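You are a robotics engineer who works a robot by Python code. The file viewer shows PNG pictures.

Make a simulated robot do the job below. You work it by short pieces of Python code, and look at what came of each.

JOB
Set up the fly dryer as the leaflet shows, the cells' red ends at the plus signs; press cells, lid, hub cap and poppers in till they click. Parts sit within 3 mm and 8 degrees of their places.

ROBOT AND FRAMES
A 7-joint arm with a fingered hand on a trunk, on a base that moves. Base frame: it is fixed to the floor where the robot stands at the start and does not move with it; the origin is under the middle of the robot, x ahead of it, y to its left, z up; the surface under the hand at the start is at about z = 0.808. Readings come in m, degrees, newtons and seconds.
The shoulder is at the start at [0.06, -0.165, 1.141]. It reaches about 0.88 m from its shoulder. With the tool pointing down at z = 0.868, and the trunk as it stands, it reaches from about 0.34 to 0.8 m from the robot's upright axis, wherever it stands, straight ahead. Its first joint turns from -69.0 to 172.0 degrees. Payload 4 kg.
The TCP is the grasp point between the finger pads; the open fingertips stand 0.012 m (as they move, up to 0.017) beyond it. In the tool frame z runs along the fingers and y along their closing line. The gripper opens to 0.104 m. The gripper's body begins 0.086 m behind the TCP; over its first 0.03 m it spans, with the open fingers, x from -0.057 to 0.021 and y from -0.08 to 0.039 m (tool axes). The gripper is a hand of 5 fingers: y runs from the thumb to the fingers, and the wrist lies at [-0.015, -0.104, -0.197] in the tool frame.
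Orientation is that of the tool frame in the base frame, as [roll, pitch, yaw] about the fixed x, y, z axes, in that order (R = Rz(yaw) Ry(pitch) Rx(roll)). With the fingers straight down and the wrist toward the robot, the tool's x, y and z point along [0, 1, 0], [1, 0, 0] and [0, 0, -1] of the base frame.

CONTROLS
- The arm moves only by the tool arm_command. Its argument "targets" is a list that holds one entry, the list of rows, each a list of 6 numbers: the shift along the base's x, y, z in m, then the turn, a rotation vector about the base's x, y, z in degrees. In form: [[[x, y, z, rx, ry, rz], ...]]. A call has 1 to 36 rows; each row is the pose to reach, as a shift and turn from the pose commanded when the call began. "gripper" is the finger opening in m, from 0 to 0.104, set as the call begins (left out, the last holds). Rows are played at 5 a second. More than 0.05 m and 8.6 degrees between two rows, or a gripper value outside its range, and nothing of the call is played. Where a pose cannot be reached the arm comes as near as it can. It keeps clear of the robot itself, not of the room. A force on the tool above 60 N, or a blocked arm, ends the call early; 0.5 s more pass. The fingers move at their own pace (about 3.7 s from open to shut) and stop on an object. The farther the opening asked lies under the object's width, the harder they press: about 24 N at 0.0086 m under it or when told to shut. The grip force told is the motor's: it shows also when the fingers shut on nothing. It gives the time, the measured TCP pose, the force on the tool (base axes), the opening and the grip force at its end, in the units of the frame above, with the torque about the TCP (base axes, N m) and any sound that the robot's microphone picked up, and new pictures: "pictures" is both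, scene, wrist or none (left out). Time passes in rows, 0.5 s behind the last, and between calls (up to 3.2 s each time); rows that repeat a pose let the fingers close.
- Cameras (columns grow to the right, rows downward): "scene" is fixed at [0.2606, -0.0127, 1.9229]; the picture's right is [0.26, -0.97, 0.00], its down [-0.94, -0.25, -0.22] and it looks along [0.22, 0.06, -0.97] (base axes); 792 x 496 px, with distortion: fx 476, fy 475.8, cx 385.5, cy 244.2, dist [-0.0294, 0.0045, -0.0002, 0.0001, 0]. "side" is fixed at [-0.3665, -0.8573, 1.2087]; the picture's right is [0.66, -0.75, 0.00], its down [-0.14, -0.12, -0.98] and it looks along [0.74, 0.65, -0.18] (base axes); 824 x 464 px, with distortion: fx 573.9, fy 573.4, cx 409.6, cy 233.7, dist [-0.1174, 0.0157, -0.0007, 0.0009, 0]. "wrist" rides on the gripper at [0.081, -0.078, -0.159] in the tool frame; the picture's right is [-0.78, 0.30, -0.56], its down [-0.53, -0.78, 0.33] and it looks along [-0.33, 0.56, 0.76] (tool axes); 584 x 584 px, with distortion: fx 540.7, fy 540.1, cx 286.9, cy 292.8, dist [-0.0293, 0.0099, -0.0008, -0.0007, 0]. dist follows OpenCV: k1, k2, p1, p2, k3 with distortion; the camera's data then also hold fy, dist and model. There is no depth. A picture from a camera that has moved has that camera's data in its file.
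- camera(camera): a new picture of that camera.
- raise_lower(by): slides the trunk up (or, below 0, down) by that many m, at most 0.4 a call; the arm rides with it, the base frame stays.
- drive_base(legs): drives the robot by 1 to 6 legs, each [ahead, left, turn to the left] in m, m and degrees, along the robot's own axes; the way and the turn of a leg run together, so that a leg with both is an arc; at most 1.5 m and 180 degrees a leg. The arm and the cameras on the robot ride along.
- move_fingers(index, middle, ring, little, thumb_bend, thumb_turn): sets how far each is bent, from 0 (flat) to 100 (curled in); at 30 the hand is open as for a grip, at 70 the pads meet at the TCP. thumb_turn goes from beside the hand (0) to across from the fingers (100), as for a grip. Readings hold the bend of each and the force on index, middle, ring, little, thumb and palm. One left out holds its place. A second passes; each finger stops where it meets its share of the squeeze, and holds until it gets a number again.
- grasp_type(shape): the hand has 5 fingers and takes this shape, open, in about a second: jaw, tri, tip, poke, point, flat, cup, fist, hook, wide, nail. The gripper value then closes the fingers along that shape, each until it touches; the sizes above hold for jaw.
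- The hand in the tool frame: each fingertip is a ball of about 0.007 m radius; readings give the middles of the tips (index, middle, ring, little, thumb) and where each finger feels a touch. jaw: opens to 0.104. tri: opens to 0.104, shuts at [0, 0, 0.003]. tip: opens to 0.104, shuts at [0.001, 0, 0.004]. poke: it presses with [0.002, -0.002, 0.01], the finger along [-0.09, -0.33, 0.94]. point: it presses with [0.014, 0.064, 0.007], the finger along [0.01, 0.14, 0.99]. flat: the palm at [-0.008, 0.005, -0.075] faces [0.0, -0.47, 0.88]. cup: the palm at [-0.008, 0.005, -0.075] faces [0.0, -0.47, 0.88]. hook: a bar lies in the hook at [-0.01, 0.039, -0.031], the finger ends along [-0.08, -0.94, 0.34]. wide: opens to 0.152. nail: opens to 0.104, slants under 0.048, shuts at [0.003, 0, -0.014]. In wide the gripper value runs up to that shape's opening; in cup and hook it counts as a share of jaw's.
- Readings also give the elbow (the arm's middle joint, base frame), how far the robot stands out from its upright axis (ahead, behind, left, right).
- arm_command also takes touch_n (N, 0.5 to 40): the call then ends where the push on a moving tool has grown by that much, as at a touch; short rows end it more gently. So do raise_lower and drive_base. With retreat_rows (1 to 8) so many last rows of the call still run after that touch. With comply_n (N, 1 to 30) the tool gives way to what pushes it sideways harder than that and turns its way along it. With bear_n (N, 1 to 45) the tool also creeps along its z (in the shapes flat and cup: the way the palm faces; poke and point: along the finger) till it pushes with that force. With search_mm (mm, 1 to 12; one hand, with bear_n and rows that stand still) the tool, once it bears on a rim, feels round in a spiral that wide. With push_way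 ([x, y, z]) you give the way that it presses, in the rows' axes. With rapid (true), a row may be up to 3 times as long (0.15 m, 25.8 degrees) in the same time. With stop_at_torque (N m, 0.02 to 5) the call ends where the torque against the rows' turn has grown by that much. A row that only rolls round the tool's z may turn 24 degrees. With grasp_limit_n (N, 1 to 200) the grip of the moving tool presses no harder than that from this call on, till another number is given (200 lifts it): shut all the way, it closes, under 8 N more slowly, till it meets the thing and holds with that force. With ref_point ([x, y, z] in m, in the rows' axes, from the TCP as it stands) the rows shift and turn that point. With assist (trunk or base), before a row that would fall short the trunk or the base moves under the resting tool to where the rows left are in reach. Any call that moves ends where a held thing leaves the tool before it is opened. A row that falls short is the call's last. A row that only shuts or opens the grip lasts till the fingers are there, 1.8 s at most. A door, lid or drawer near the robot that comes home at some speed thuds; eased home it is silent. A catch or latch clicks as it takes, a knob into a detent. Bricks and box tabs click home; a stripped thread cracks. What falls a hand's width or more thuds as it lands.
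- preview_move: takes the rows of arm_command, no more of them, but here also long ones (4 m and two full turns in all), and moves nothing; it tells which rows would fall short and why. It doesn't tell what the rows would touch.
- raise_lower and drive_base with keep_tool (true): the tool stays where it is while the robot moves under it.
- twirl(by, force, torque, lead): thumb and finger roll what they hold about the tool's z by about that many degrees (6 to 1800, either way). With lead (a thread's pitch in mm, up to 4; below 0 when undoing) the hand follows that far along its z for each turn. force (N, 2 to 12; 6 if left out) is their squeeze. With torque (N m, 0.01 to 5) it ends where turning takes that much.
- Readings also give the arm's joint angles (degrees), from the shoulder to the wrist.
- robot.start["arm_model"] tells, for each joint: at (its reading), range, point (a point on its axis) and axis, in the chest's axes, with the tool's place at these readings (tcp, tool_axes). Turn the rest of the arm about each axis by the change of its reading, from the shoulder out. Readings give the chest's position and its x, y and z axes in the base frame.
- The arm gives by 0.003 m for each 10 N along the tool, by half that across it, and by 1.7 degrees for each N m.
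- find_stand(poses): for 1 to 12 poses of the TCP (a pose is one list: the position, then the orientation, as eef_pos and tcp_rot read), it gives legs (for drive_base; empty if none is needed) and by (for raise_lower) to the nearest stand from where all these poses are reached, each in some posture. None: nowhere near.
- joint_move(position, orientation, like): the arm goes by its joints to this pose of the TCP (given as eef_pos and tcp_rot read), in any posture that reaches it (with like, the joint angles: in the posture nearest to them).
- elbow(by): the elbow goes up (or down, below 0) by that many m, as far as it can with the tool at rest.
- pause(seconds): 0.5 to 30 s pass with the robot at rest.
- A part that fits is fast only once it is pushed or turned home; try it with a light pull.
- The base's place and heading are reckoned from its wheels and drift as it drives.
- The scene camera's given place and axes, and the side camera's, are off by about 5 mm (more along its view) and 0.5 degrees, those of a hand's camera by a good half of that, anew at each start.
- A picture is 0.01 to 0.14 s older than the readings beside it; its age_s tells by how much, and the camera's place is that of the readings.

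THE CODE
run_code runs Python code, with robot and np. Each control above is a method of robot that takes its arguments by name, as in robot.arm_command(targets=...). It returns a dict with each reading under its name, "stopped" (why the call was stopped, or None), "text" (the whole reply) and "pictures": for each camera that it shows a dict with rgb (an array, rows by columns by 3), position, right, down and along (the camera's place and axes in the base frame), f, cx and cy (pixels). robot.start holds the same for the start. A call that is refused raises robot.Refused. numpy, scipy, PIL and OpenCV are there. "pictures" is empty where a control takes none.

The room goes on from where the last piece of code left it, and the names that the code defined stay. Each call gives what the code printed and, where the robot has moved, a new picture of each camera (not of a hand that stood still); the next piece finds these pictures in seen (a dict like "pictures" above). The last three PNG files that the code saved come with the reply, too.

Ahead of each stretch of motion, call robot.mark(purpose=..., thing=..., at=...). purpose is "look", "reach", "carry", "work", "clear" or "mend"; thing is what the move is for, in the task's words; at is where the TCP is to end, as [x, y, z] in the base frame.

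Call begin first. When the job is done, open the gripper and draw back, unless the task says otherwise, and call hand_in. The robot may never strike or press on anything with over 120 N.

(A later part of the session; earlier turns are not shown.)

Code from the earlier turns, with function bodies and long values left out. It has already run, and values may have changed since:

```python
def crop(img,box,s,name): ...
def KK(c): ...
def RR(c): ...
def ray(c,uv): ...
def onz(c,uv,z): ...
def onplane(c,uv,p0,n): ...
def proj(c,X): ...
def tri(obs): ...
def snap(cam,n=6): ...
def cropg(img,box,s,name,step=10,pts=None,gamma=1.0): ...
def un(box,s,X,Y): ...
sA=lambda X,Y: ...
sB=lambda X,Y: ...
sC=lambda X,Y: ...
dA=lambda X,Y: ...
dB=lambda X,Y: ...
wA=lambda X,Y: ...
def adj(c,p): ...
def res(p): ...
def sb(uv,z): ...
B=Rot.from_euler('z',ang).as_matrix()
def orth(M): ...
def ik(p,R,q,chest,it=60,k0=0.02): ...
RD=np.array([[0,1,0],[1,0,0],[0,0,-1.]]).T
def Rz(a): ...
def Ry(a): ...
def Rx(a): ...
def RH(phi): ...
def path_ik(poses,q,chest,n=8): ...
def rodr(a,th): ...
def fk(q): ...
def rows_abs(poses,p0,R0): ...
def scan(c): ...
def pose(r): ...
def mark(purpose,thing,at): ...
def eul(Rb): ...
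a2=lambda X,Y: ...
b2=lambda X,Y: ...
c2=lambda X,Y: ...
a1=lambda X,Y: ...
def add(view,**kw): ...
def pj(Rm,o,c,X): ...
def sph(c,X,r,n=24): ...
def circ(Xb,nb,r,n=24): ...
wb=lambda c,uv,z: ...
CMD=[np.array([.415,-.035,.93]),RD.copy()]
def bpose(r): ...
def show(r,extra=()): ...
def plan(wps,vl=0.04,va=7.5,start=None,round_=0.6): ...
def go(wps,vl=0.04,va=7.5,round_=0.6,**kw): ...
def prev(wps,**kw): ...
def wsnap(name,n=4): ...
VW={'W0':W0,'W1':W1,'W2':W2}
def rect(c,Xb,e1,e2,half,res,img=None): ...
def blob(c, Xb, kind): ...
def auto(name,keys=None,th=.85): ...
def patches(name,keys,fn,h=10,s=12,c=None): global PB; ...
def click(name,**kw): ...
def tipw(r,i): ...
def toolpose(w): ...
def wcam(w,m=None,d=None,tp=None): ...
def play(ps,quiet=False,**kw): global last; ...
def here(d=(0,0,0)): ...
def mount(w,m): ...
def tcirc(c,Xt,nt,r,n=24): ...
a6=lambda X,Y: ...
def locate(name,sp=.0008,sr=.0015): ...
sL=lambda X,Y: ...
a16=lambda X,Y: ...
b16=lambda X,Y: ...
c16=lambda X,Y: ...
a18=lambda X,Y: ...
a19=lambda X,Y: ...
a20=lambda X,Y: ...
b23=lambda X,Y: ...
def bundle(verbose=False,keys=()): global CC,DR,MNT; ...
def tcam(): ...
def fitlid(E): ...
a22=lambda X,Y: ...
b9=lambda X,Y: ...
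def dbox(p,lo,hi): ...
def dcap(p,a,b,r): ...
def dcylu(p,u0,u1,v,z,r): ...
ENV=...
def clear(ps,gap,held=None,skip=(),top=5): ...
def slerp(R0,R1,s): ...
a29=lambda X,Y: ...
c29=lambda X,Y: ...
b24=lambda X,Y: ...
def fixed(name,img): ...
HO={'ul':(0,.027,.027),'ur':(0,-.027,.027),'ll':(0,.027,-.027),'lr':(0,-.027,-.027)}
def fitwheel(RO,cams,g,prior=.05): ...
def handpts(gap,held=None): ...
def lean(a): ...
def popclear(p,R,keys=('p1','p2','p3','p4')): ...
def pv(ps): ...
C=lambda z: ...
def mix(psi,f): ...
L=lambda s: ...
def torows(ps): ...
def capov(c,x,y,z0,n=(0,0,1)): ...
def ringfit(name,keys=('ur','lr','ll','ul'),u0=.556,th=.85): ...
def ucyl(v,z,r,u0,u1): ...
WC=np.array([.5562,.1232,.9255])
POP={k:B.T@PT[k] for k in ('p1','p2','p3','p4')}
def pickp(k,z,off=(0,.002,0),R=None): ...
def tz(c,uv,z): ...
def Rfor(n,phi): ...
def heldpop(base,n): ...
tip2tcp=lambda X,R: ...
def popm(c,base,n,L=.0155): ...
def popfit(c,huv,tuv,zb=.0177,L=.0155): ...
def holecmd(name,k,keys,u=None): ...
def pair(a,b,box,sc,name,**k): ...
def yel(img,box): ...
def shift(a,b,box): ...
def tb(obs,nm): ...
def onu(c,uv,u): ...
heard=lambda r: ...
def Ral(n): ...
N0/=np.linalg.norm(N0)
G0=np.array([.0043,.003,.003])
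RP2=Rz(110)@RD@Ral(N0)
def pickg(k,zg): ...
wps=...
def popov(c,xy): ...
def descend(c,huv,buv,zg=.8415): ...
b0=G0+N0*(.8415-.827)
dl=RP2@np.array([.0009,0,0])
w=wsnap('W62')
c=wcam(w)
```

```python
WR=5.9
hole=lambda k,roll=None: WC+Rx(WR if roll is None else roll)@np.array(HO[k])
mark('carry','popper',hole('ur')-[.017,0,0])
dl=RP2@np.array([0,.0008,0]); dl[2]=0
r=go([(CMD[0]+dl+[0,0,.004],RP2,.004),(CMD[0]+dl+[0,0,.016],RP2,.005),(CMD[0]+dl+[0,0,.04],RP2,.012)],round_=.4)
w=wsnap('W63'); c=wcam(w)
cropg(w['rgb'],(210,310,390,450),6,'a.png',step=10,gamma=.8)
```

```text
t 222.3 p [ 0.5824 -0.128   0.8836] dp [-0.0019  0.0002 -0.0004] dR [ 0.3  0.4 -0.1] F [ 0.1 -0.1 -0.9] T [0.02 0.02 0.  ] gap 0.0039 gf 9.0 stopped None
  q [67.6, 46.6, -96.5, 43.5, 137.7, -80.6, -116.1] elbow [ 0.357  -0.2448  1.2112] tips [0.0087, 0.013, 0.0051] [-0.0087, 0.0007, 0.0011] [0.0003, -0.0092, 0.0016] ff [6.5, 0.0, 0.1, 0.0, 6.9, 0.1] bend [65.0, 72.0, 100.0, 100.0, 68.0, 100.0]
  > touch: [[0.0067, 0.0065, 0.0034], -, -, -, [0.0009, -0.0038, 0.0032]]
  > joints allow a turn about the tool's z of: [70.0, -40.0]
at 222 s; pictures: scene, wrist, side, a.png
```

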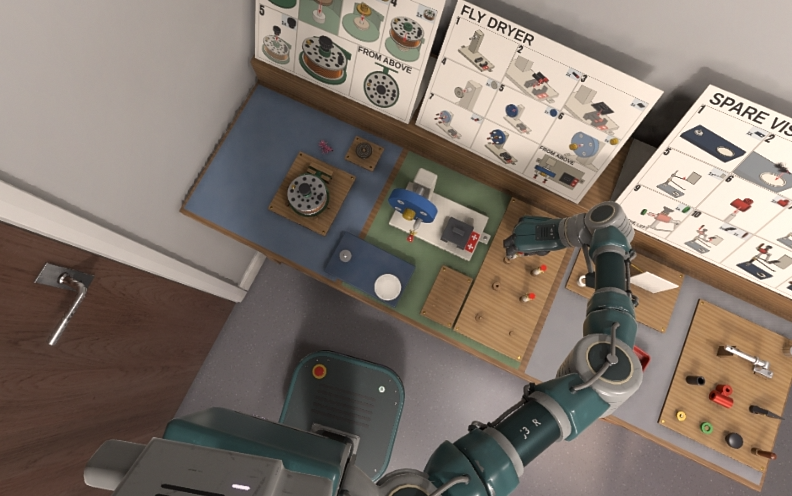

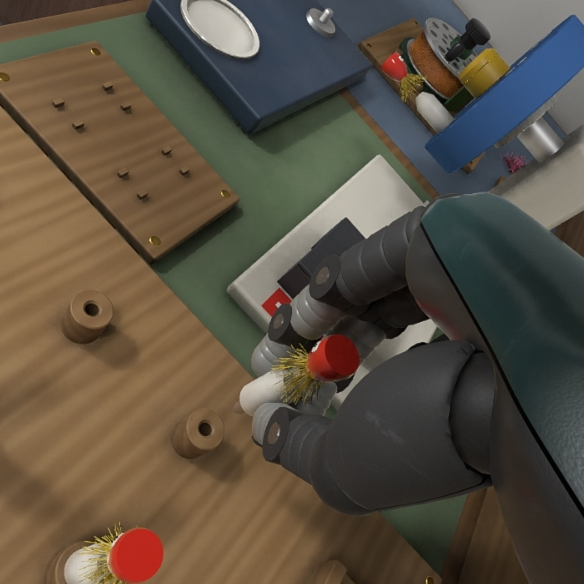

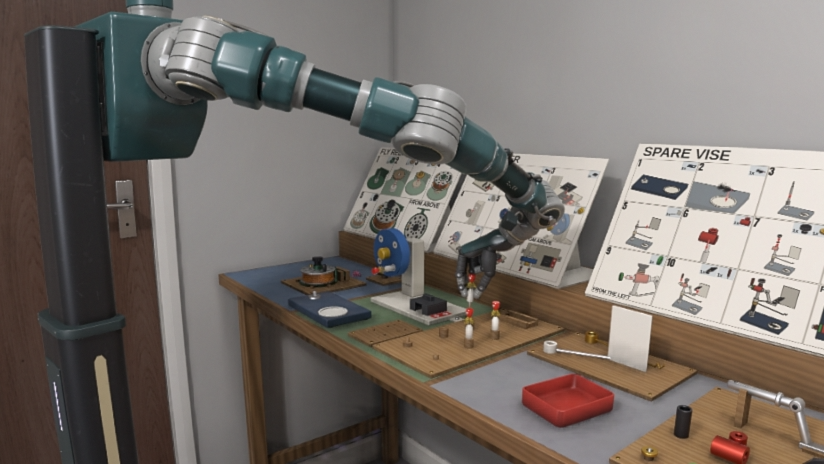

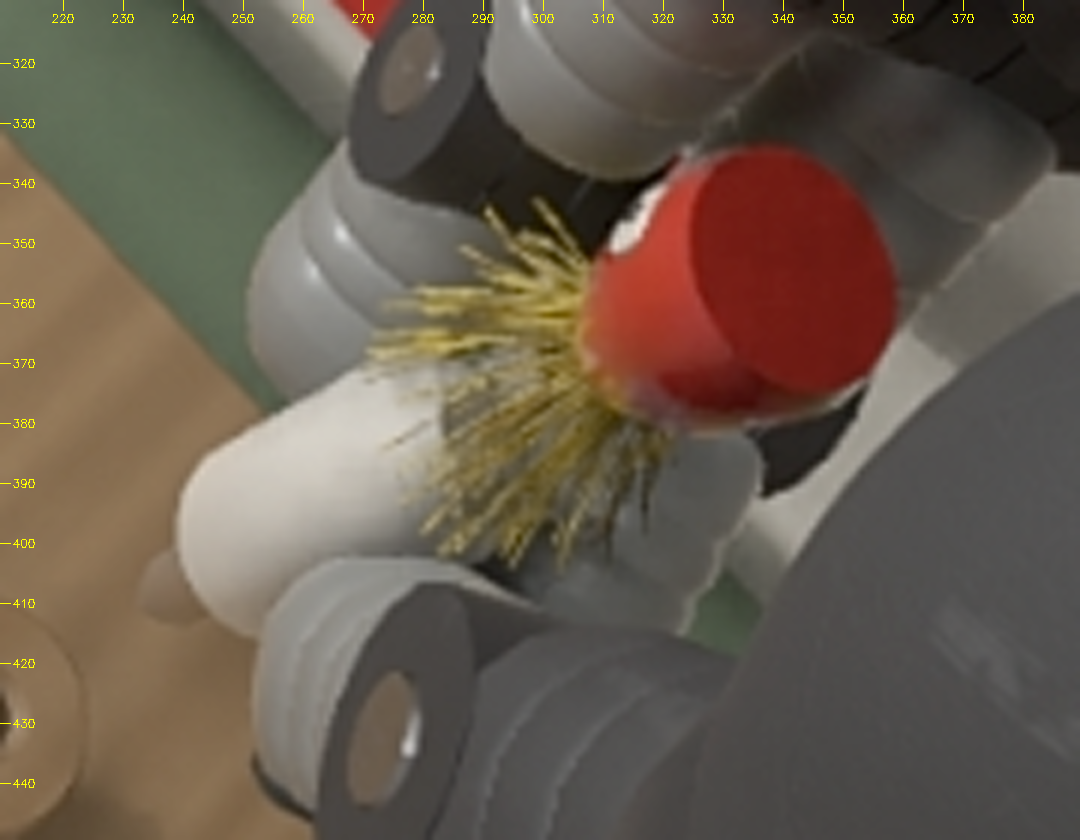

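```python
base,n=popfit(c,(341.8,354.5),(234.7,409.3),zb=.0172); T=base+.0155*n; RI=Rfor(n,135)
ENV.pop('p1')
ph=tip2tcp(hole('ur')-[.010,0,0],RI)
wps=[(CMD[0]+[-.008,.008,.04],RP2),((.485,0.0,.965),slerp(RP2,RI,.7)),(ph-[.045,0,-.002],RI),(ph,RI,.016)]
ps=plan(wps); clear(ps,.004,held=heldpop(base,n)); prev(wps)
r=go(wps)
w=wsnap('W64',6); c=wcam(w)
cropg(w['rgb'],(190,320,380,450),6,'a.png',step=10,gamma=.7,pts=popm(c,base,n))
ringfit('W64')
```

```text
base [0.0029 0.0014 0.0172] n [-0.0556 -0.0331  0.9979] tilt 3.7 tip [0.002  0.0009 0.0327] at grip [0.0037 0.0019 0.003 ]
clearance [('wheel', (0.0083, 'pin', 18)), ('cap', (0.0206, 'tip', 18)), ('m_lr', (0.021, 'dip', 18)), ('p2', (0.0425, 'thumbip', 0)), ('bench', (0.0462, 'pin', 0))]
19 every row is in reach
fingertips at the last pose, as now bent (base frame): [[0.526, 0.002, 0.938], [0.524, 0.007, 0.959], [0.462, 0.027, 0.979], [0.459, 0.036, 0.988], [0.522, -0.006, 0.96]]
t 226.9 p [0.512  0.0956 0.9547] dp [-0.0017  0.0008  0.001 ] dR [0.1 0.2 0.2] F [ 0.3 -0.1 -0.5] T [ 0.02 -0.03  0.  ] gap 0.004 gf 9.3 stopped None
  q [52.8, 48.8, -101.5, 121.4, -20.6, -59.6, -31.6] elbow [ 0.3181 -0.2643  1.162 ] tips [0.0087, 0.0108, 0.0041] [-0.0088, -0.0003, 0.0007] [0.0021, -0.009, 0.0024] ff [7.1, 0.1, 0.1, 0.0, 7.3, 0.0] bend [66.0, 73.0, 100.0, 100.0, 67.0, 100.0]
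  > touch: [[0.0073, 0.0068, 0.0047], -, -, -, [0.0019, -0.0053, 0.0037]]
  > joints allow a turn about the tool's z of: [210.0, -120.0]
W64 ur [223.5 412.7] 0.83 (33, 29)
W64 lr [191.7 292.5] 0.47 (-30, 28)
W64 ll [288.9 284.1] 0.88 (-23, -31)
W64 ul [319.2 371.8] 0.34 (18, 50)
 wheel [0.5555 0.1255 0.9292] roll 0.0 sd [24544.7342 20619.7053  7291.0535] cost 0.0 tool [0.513  0.0939 0.9551] wheel-tool [ 0.0425  0.0315 -0.026 ]
at 227 s; pictures: scene, wrist, side, a.png
```

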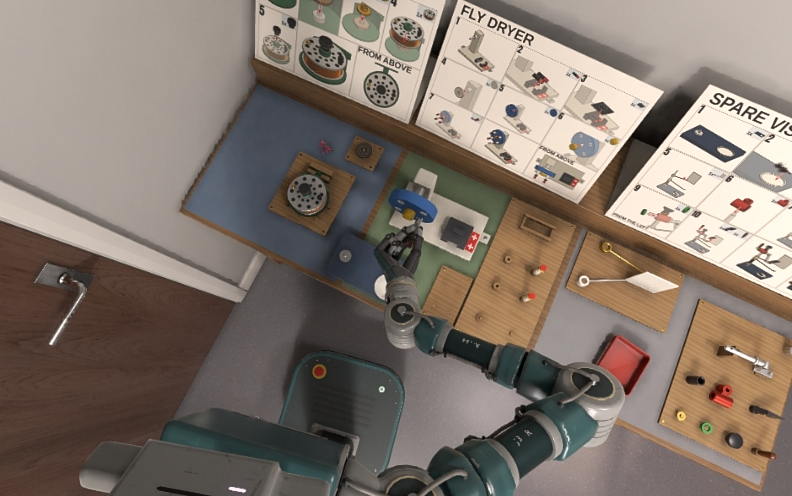

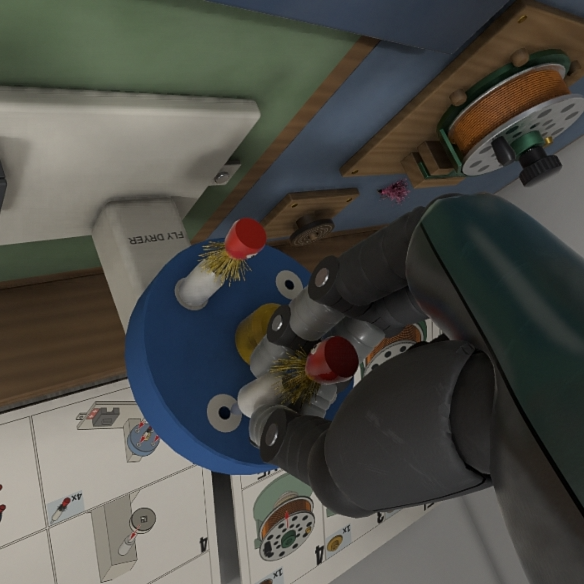

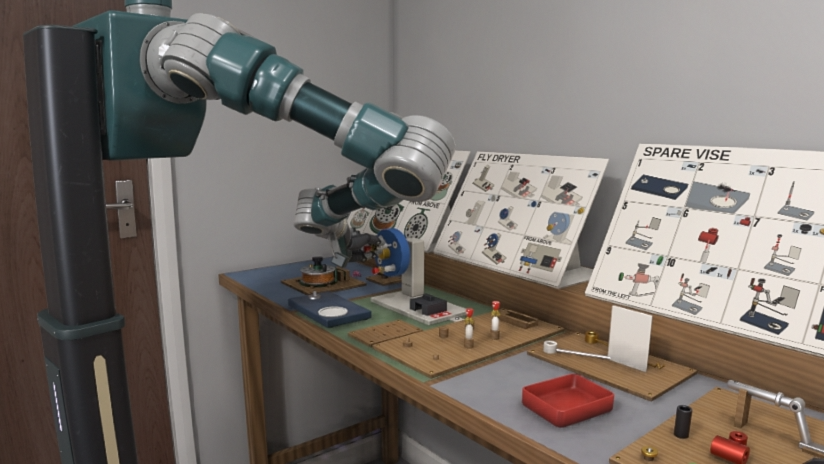

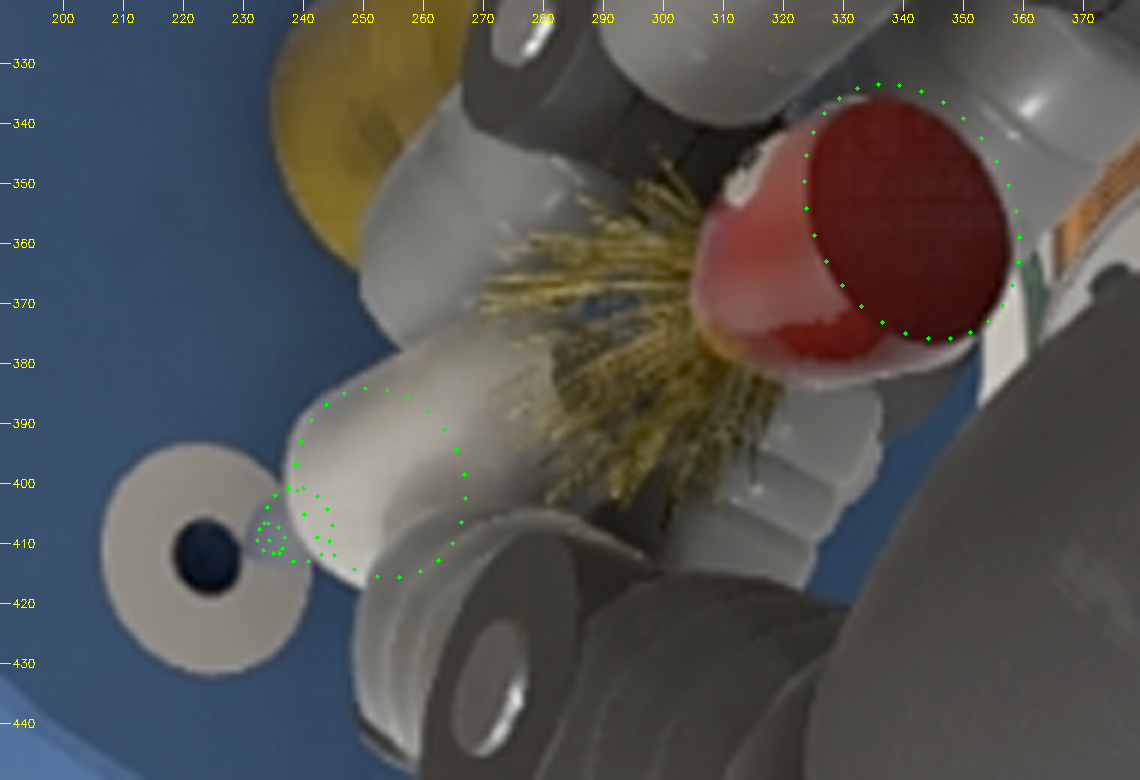

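```python
base,n=popfit(c,(341,356.3),(232.3,410.3),zb=.0172); T=base+.0155*n; RI=Rfor(n,135)
x=ringfit('W64',('ur','ll'),th=.8)
def incmd(c,X):
    p,R=c['tool']; return CMD[0]+CMD[1]@(R.T@(B@X-p))
Hc=incmd(c,onu(c,(224,412.4),x[0])); print('hole',Hc,'tcp at hole',tip2tcp(Hc,RI),CMD[0])
assert np.linalg.norm((tip2tcp(Hc,RI)-CMD[0])[1:])<.0025
ps=[(tip2tcp(Hc+[d,0,0],RI),RI) for d in (-.007,-.004,-.0015,.0005,.0025,.0045,.007,.0095,.012,.014,.0155,.0165)]
r=play(ps,touch_n=3.5)
w=wsnap('W65',4); c=wcam(w); VW['S65']=snap('scene',8)
cropg(w['rgb'],(190,320,380,450),6,'a.png',step=10,gamma=.7,pts=np.vstack([popm(c,base,n)[:54],tcirc(c,base,n,.008)])); print(CMD[0])
```

```text
base [0.0036 0.0006 0.0172] n [-0.0459 -0.0352  0.9983] tilt 3.3 tip [0.0028 0.0001 0.0327] at grip [0.0042 0.0011 0.003 ]
W64 ur [223.5 412.7] 0.83 (33, 29)
W64 ll [288.9 284.1] 0.88 (-23, -31)
 wheel [0.5556 0.1228 0.9261] roll 6.14 sd [0.0005 0.0003 0.0001] cost 2.3 tool [0.513  0.0939 0.9551] wheel-tool [ 0.0426  0.0289 -0.0291]
hole [0.5564 0.0941 0.9487] tcp at hole [0.5239 0.0964 0.9526] [0.5137 0.0949 0.9537]
t 230.1 p [0.5389 0.0966 0.952 ] dp [-0.0015  0.0003 -0.0006] dR [0.2 0.2 0.3] F [-2.6  1.   0.3] T [0.01 0.01 0.02] gap 0.004 gf 9.6 stopped None
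  q [54.1, 48.4, -100.4, 117.2, -19.4, -55.0, -31.4] elbow [ 0.3242 -0.2599  1.169 ] tips [0.0087, 0.0108, 0.0041] [-0.0088, -0.0003, 0.0007] [-0.0002, -0.0098, 0.0019] ff [7.3, 0.0, 0.1, 0.0, 7.7, 0.0] bend [66.0, 73.0, 100.0, 100.0, 67.0, 100.0]
  > touch: [[0.0074, 0.0068, 0.0038], -, -, -, [0.0017, -0.0051, 0.003]]
  > joints allow a turn about the tool's z of: [210.0, -130.0]
  > heard: snap
[0.5404 0.0964 0.9526]
at 230 s; pictures: scene, wrist, side, a.png
```

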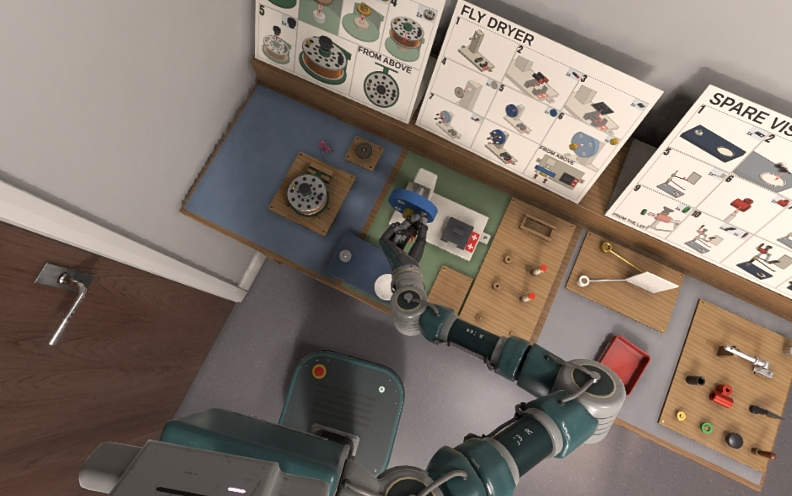

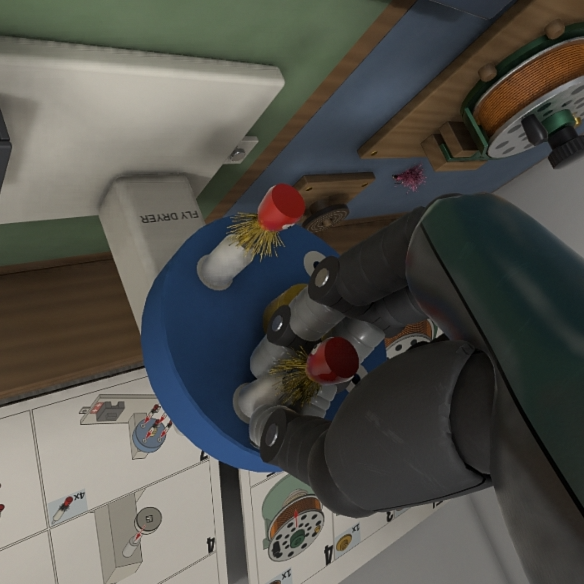

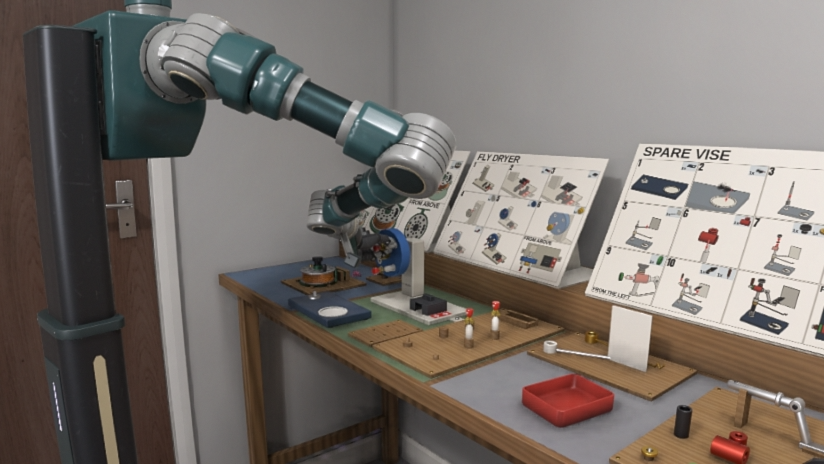

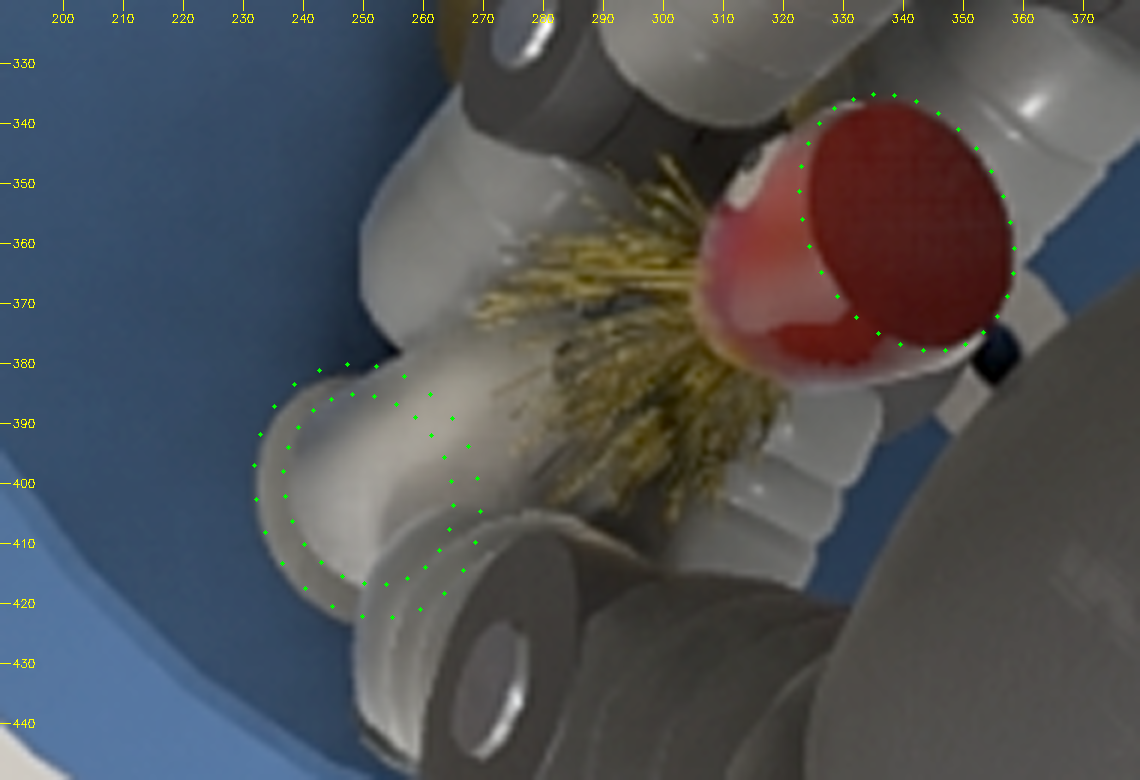

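```python
vz=CMD[0][1:].copy()
mark('work','popper',np.r_[.5366,vz])
r=play([(np.r_[u,vz],RI) for u in (.5383,.5366,.5366,.5366)]); print('mean F',B.T@np.array(r['mean force']))
w=wsnap('W66',4); c=wcam(w)
cropg(w['rgb'],(190,320,380,450),6,'a.png',step=10,gamma=.7,pts=np.vstack([popm(c,base,n)[:54],tcirc(c,base,n,.008)]))
```

```text
t 231.5 p [0.538  0.0966 0.9525] dp [ 0.0014  0.0002 -0.0001] dR [ 0.3 -0.1  0.4] F [2.4 0.2 2.4] T [ 0.03 -0.03 -0.03] gap 0.0035 gf 20.2 stopped None
  q [54.0, 48.3, -100.3, 117.6, -19.6, -55.6, -31.5] elbow [ 0.3265 -0.2594  1.1698] tips [0.0104, 0.0095, 0.0039] [-0.0101, -0.0022, -0.0011] [0.0, -0.0096, 0.0021] ff [10.4, 0.1, 0.0, 0.1, 14.5, 0.0] bend [67.0, 73.0, 100.0, 100.0, 68.0, 100.0]
  > mean force: [3.01, -0.1, 0.97]
  > touch: [[0.008, 0.0072, 0.0038], -, -, -, [0.0011, -0.0055, 0.0014]]
  > joints allow a turn about the tool's z of: [210.0, -120.0]
mean F [2.978  0.4492 0.97  ]
at 231 s; pictures: scene, wrist, side, a.png
```

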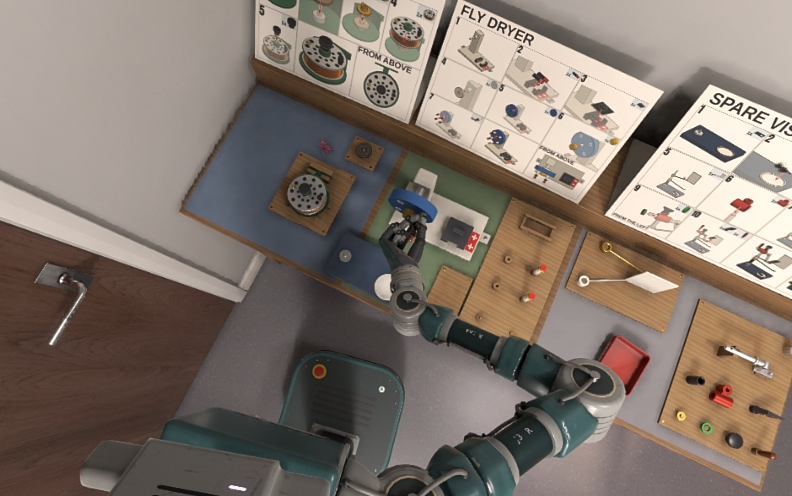

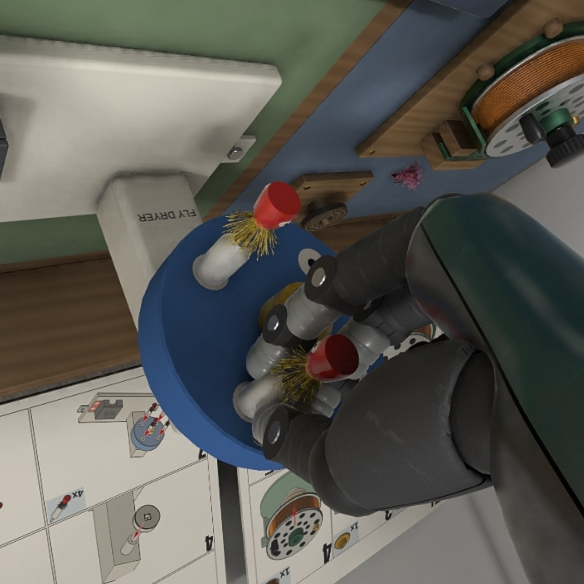

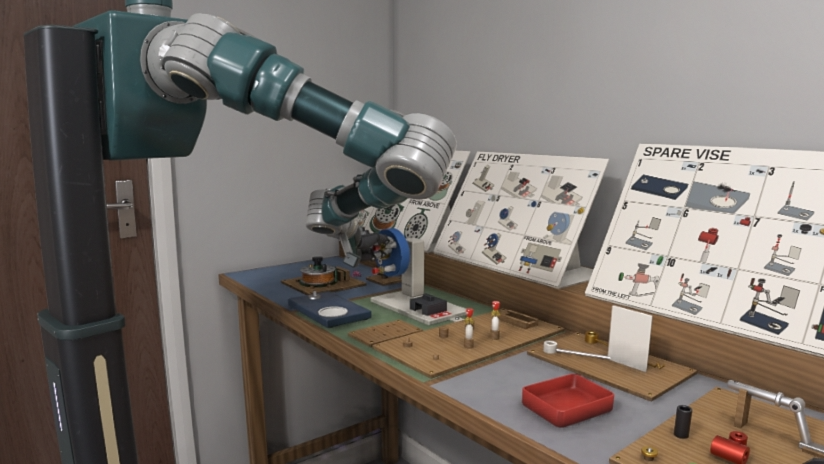

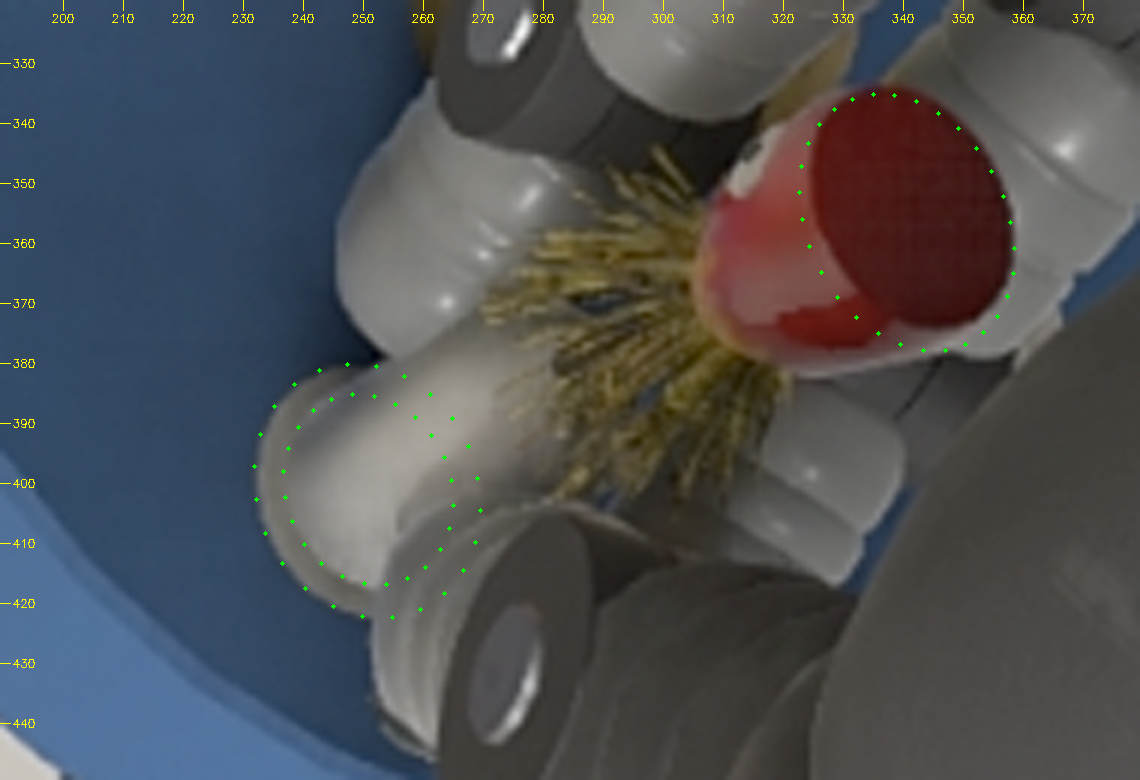

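```python
mark('clear','popper',np.r_[.482,vz])
r=play([here()]+plan([(np.r_[.528,vz],RI,.008),(np.r_[.482,vz],RI,.018)],round_=.4),gripper=.02)
w=wsnap('W67',4); c=wcam(w); ringfit('W67')
h_=hole('ur'); ENV['m_ur']=ucyl(h_[1],h_[2],.009,.500,.557); h_=hole('lr'); ENV['m_lr']=ucyl(h_[1],h_[2],.009,.500,.557)
R0_=CMD[1]
wps=[((.465,.05,.96),slerp(R0_,RP2,.15)),(pickg('p4',.935),RP2),(pickg('p4',.90),RP2,.02)]
ps=plan(wps); clear(ps,.03); prev(wps+[(pickg('p4',.8415),RP2)]); clear([(pickg('p4',.8415),RP2)],.03,skip=('p4',))
```

```text
t 234.2 p [0.482  0.0969 0.9515] dp [ 0.      0.0005 -0.0011] dR [0.2 0.1 0.2] F [-0.2 -0.4 -1.2] T [ 0.03 -0.02  0.  ] gap 0.0199 gf 0.1 stopped None
  q [50.1, 48.9, -102.9, 124.8, -24.6, -63.4, -31.2] elbow [ 0.31   -0.2655  1.1566] tips [0.0093, 0.0177, 0.0039] [-0.008, 0.0173, 0.0043] [-0.0001, -0.0183, 0.0035] ff [0.1, 0.1, 0.1, 0.0, 0.0, 0.0] bend [62.0, 62.0, 95.0, 96.0, 62.0, 100.0]
  > joints allow a turn about the tool's z of: [210.0, -110.0]
W67 ur [192.7 431.6] 0.54 (26, 41)
W67 lr [164.3 320.1] 0.5 (-32, 42)
W67 ll [256.5 309.7] 0.96 (-22, -18)
W67 ul [286.4 407. ] 0.98 (34, -15)
 wheel [0.5561 0.1232 0.9248] roll 5.91 sd [0.0008 0.0006 0.0002] cost 2.14 tool [0.4826 0.0955 0.9522] wheel-tool [ 0.0734  0.0277 -0.0274]
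clearance [('m_ur', (0.0139, 'thumbtip', 0)), ('p4', (0.0156, 'thumbtip', 16)), ('m_lr', (0.0247, 'tip', 0)), ('cap', (0.0471, 'tip', 0)), ('p2', (0.048, 'thumbtip', 16))]
19 every row is in reach
fingertips at the last pose, as now bent (base frame): [[0.455, -0.271, 0.842], [0.472, -0.268, 0.841], [0.496, -0.295, 0.898], [0.507, -0.294, 0.903], [0.47, -0.304, 0.839]]
clearance [('p2', (0.0062, 'litdip', 0)), ('bench', (0.0218, 'thumbtip', 0)), ('plate', (0.0988, 'wrist', 0)), ('lid', (0.1404, 'litpip', 0)), ('leaflet', (0.1602, 'litdip', 0))]
at 234 s; pictures: scene, wrist, side
```

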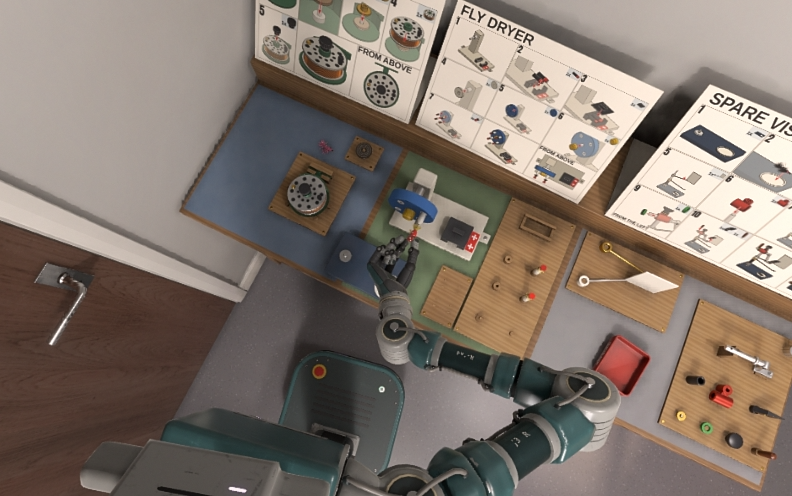

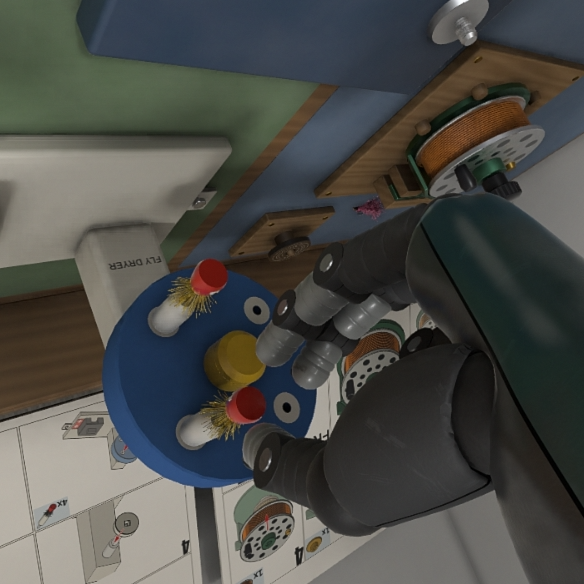

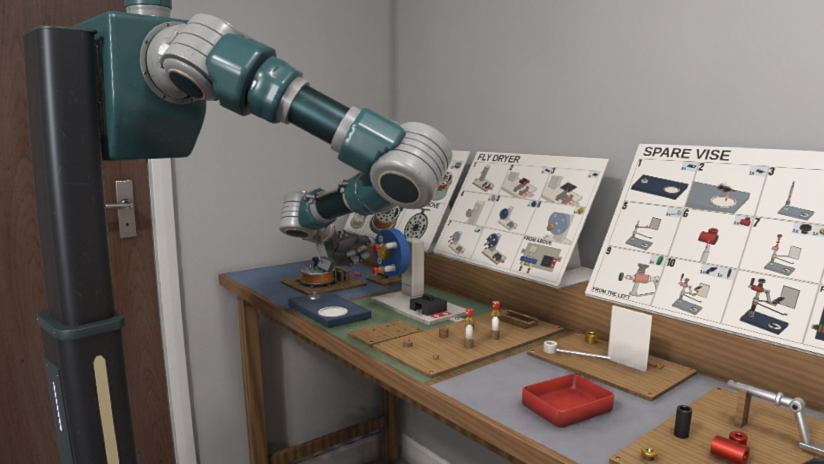

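```python
N0=np.array([-.045,-.06,1]); N0/=np.linalg.norm(N0); G0=np.array([.0039,.0016,.003])
RP2=Rz(85)@RD@Ral(N0)
wps=[((.468,.05,.96),slerp(R0_,RP2,.15)),(pickg('p2',.935),RP2),(pickg('p2',.90),RP2,.02)]
ps=plan(wps); clear(ps,.03); clear([(pickg('p2',.8415),RP2)],.03,skip=('p2',))
pt=robot.preview_move(targets=[torows(plan(wps+[(pickg('p2',.8415),RP2)]))])['text']; print(pt)
assert pt.startswith('every row')
mark('reach','popper',pickg('p2',.8415))
r=go(wps,gripper=.03)
w=wsnap('W68'); c=wcam(w)
cropg(w['rgb'],(150,330,330,500),6,'a.png',step=10,pts=popov(c,POP['p2'][:2]),gamma=.8)
print(proj(c,B@np.r_[POP['p2'][:2],.8825]),proj(c,B@np.r_[POP['p2'][:2],.827]),B.T@c['tool'][0]-CMD[0])
```

```text
clearance [('m_ur', (0.0135, 'tip', 1)), ('p2', (0.0153, 'thumbtip', 17)), ('m_lr', (0.0246, 'tip', 0)), ('cap', (0.0467, 'tip', 0)), ('p4', (0.0583, 'tip', 17))]
clearance [('bench', (0.0229, 'thumbtip', 0)), ('p4', (0.0544, 'tip', 0)), ('plate', (0.095, 'wrist', 0)), ('leaflet', (0.0964, 'litpip', 0)), ('shelf', (0.0967, 'litpip', 0))]
every row is in reach
fingertips at the last pose, as now bent (base frame): [[0.53, -0.281, 0.842], [0.546, -0.285, 0.841], [0.558, -0.317, 0.898], [0.568, -0.321, 0.904], [0.529, -0.317, 0.84]]
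t 238.8 p [ 0.5803 -0.1979  0.9029] dp [-0.0007  0.0003  0.0002] dR [ 0.1 -0.2  0. ] F [-0.4 -1.3  0.2] T [-0.03  0.02  0.01] gap 0.0288 gf 0.1 stopped None
  q [67.2, 61.6, -95.8, 56.4, 140.8, -65.3, -100.7] elbow [ 0.3027 -0.3132  1.2408] tips [0.0093, 0.0224, 0.0046] [-0.0074, 0.0219, 0.004] [-0.0003, -0.0221, 0.0035] ff [0.0, 0.0, 0.0, 0.1, 0.0, 0.0] bend [58.0, 58.0, 95.0, 96.0, 59.0, 100.0]
  > joints allow a turn about the tool's z of: [50.0, -80.0]
[[249.8569 403.1385]] [[190.2822 434.2352]] [-0.0008 -0.0003 -0.0003]
at 239 s; pictures: scene, wrist, side, a.png
```

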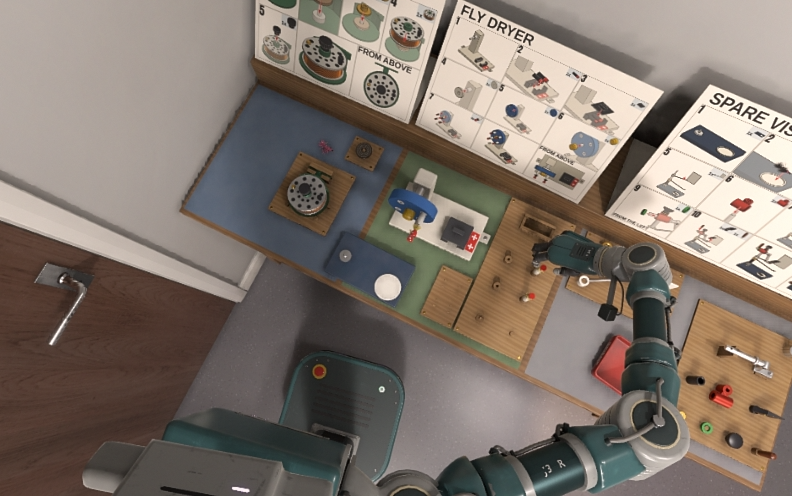

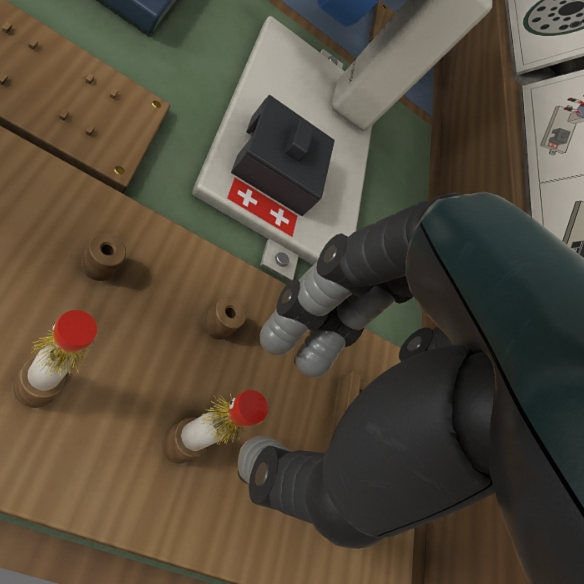

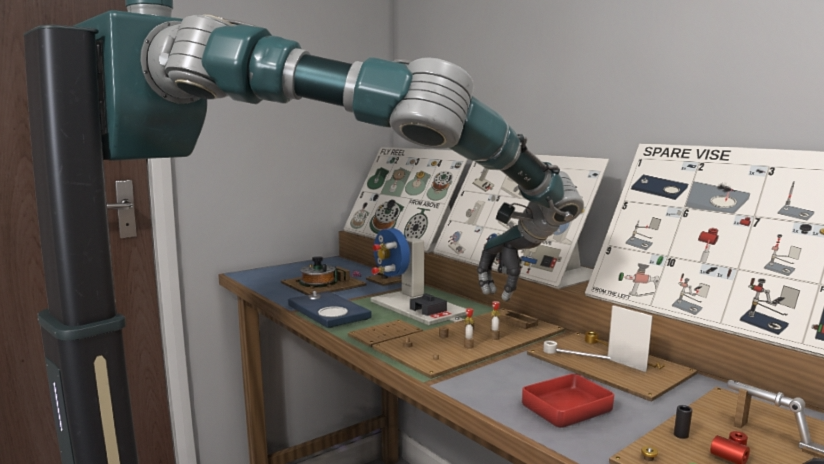

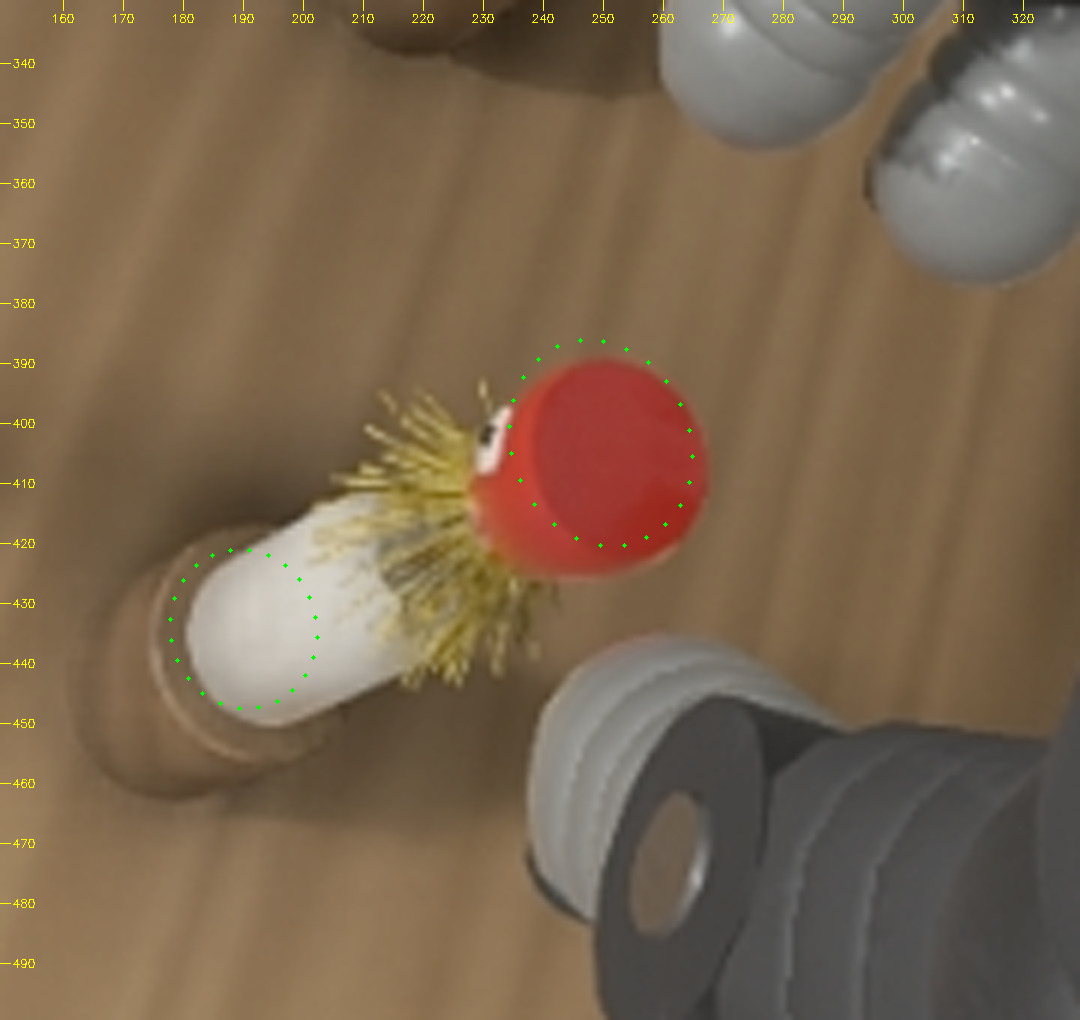

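```python
r=descend(c,(252.7,406),(193.2,436.8))
w=wsnap('W69'); c=wcam(w); b0=G0+N0*(.8415-.827)
cropg(w['rgb'],(190,290,410,500),5,'a.png',step=10,pts=popm(c,b0,N0)[:54],gamma=.8)
```

```text
[ 0.5786 -0.1967  0.8825] [ 0.5788 -0.1967  0.827 ] [ 0.5833 -0.1985] 0.8442208583170306 [ 0.581  -0.1982  0.9027]
t 240.5 p [ 0.5816 -0.197   0.8448] dp [-0.0017  0.0015  0.0006] dR [ 0.3 -0.1 -0. ] F [ 0.5 -0.3 -0.3] T [0.01 0.01 0.  ] gap 0.0288 gf 0.1 stopped None
  q [57.7, 54.4, -88.3, 44.3, 140.1, -66.8, -106.8] elbow [ 0.3154 -0.2898  1.196 ] tips [0.0093, 0.0224, 0.0046] [-0.0074, 0.0219, 0.004] [-0.0003, -0.0221, 0.0035] ff [0.0, 0.0, 0.0, 0.0, 0.0, 0.1] bend [58.0, 58.0, 95.0, 96.0, 59.0, 100.0]
  > joints allow a turn about the tool's z of: [50.0, -20.0]
at 241 s; pictures: scene, wrist, side, a.png
```

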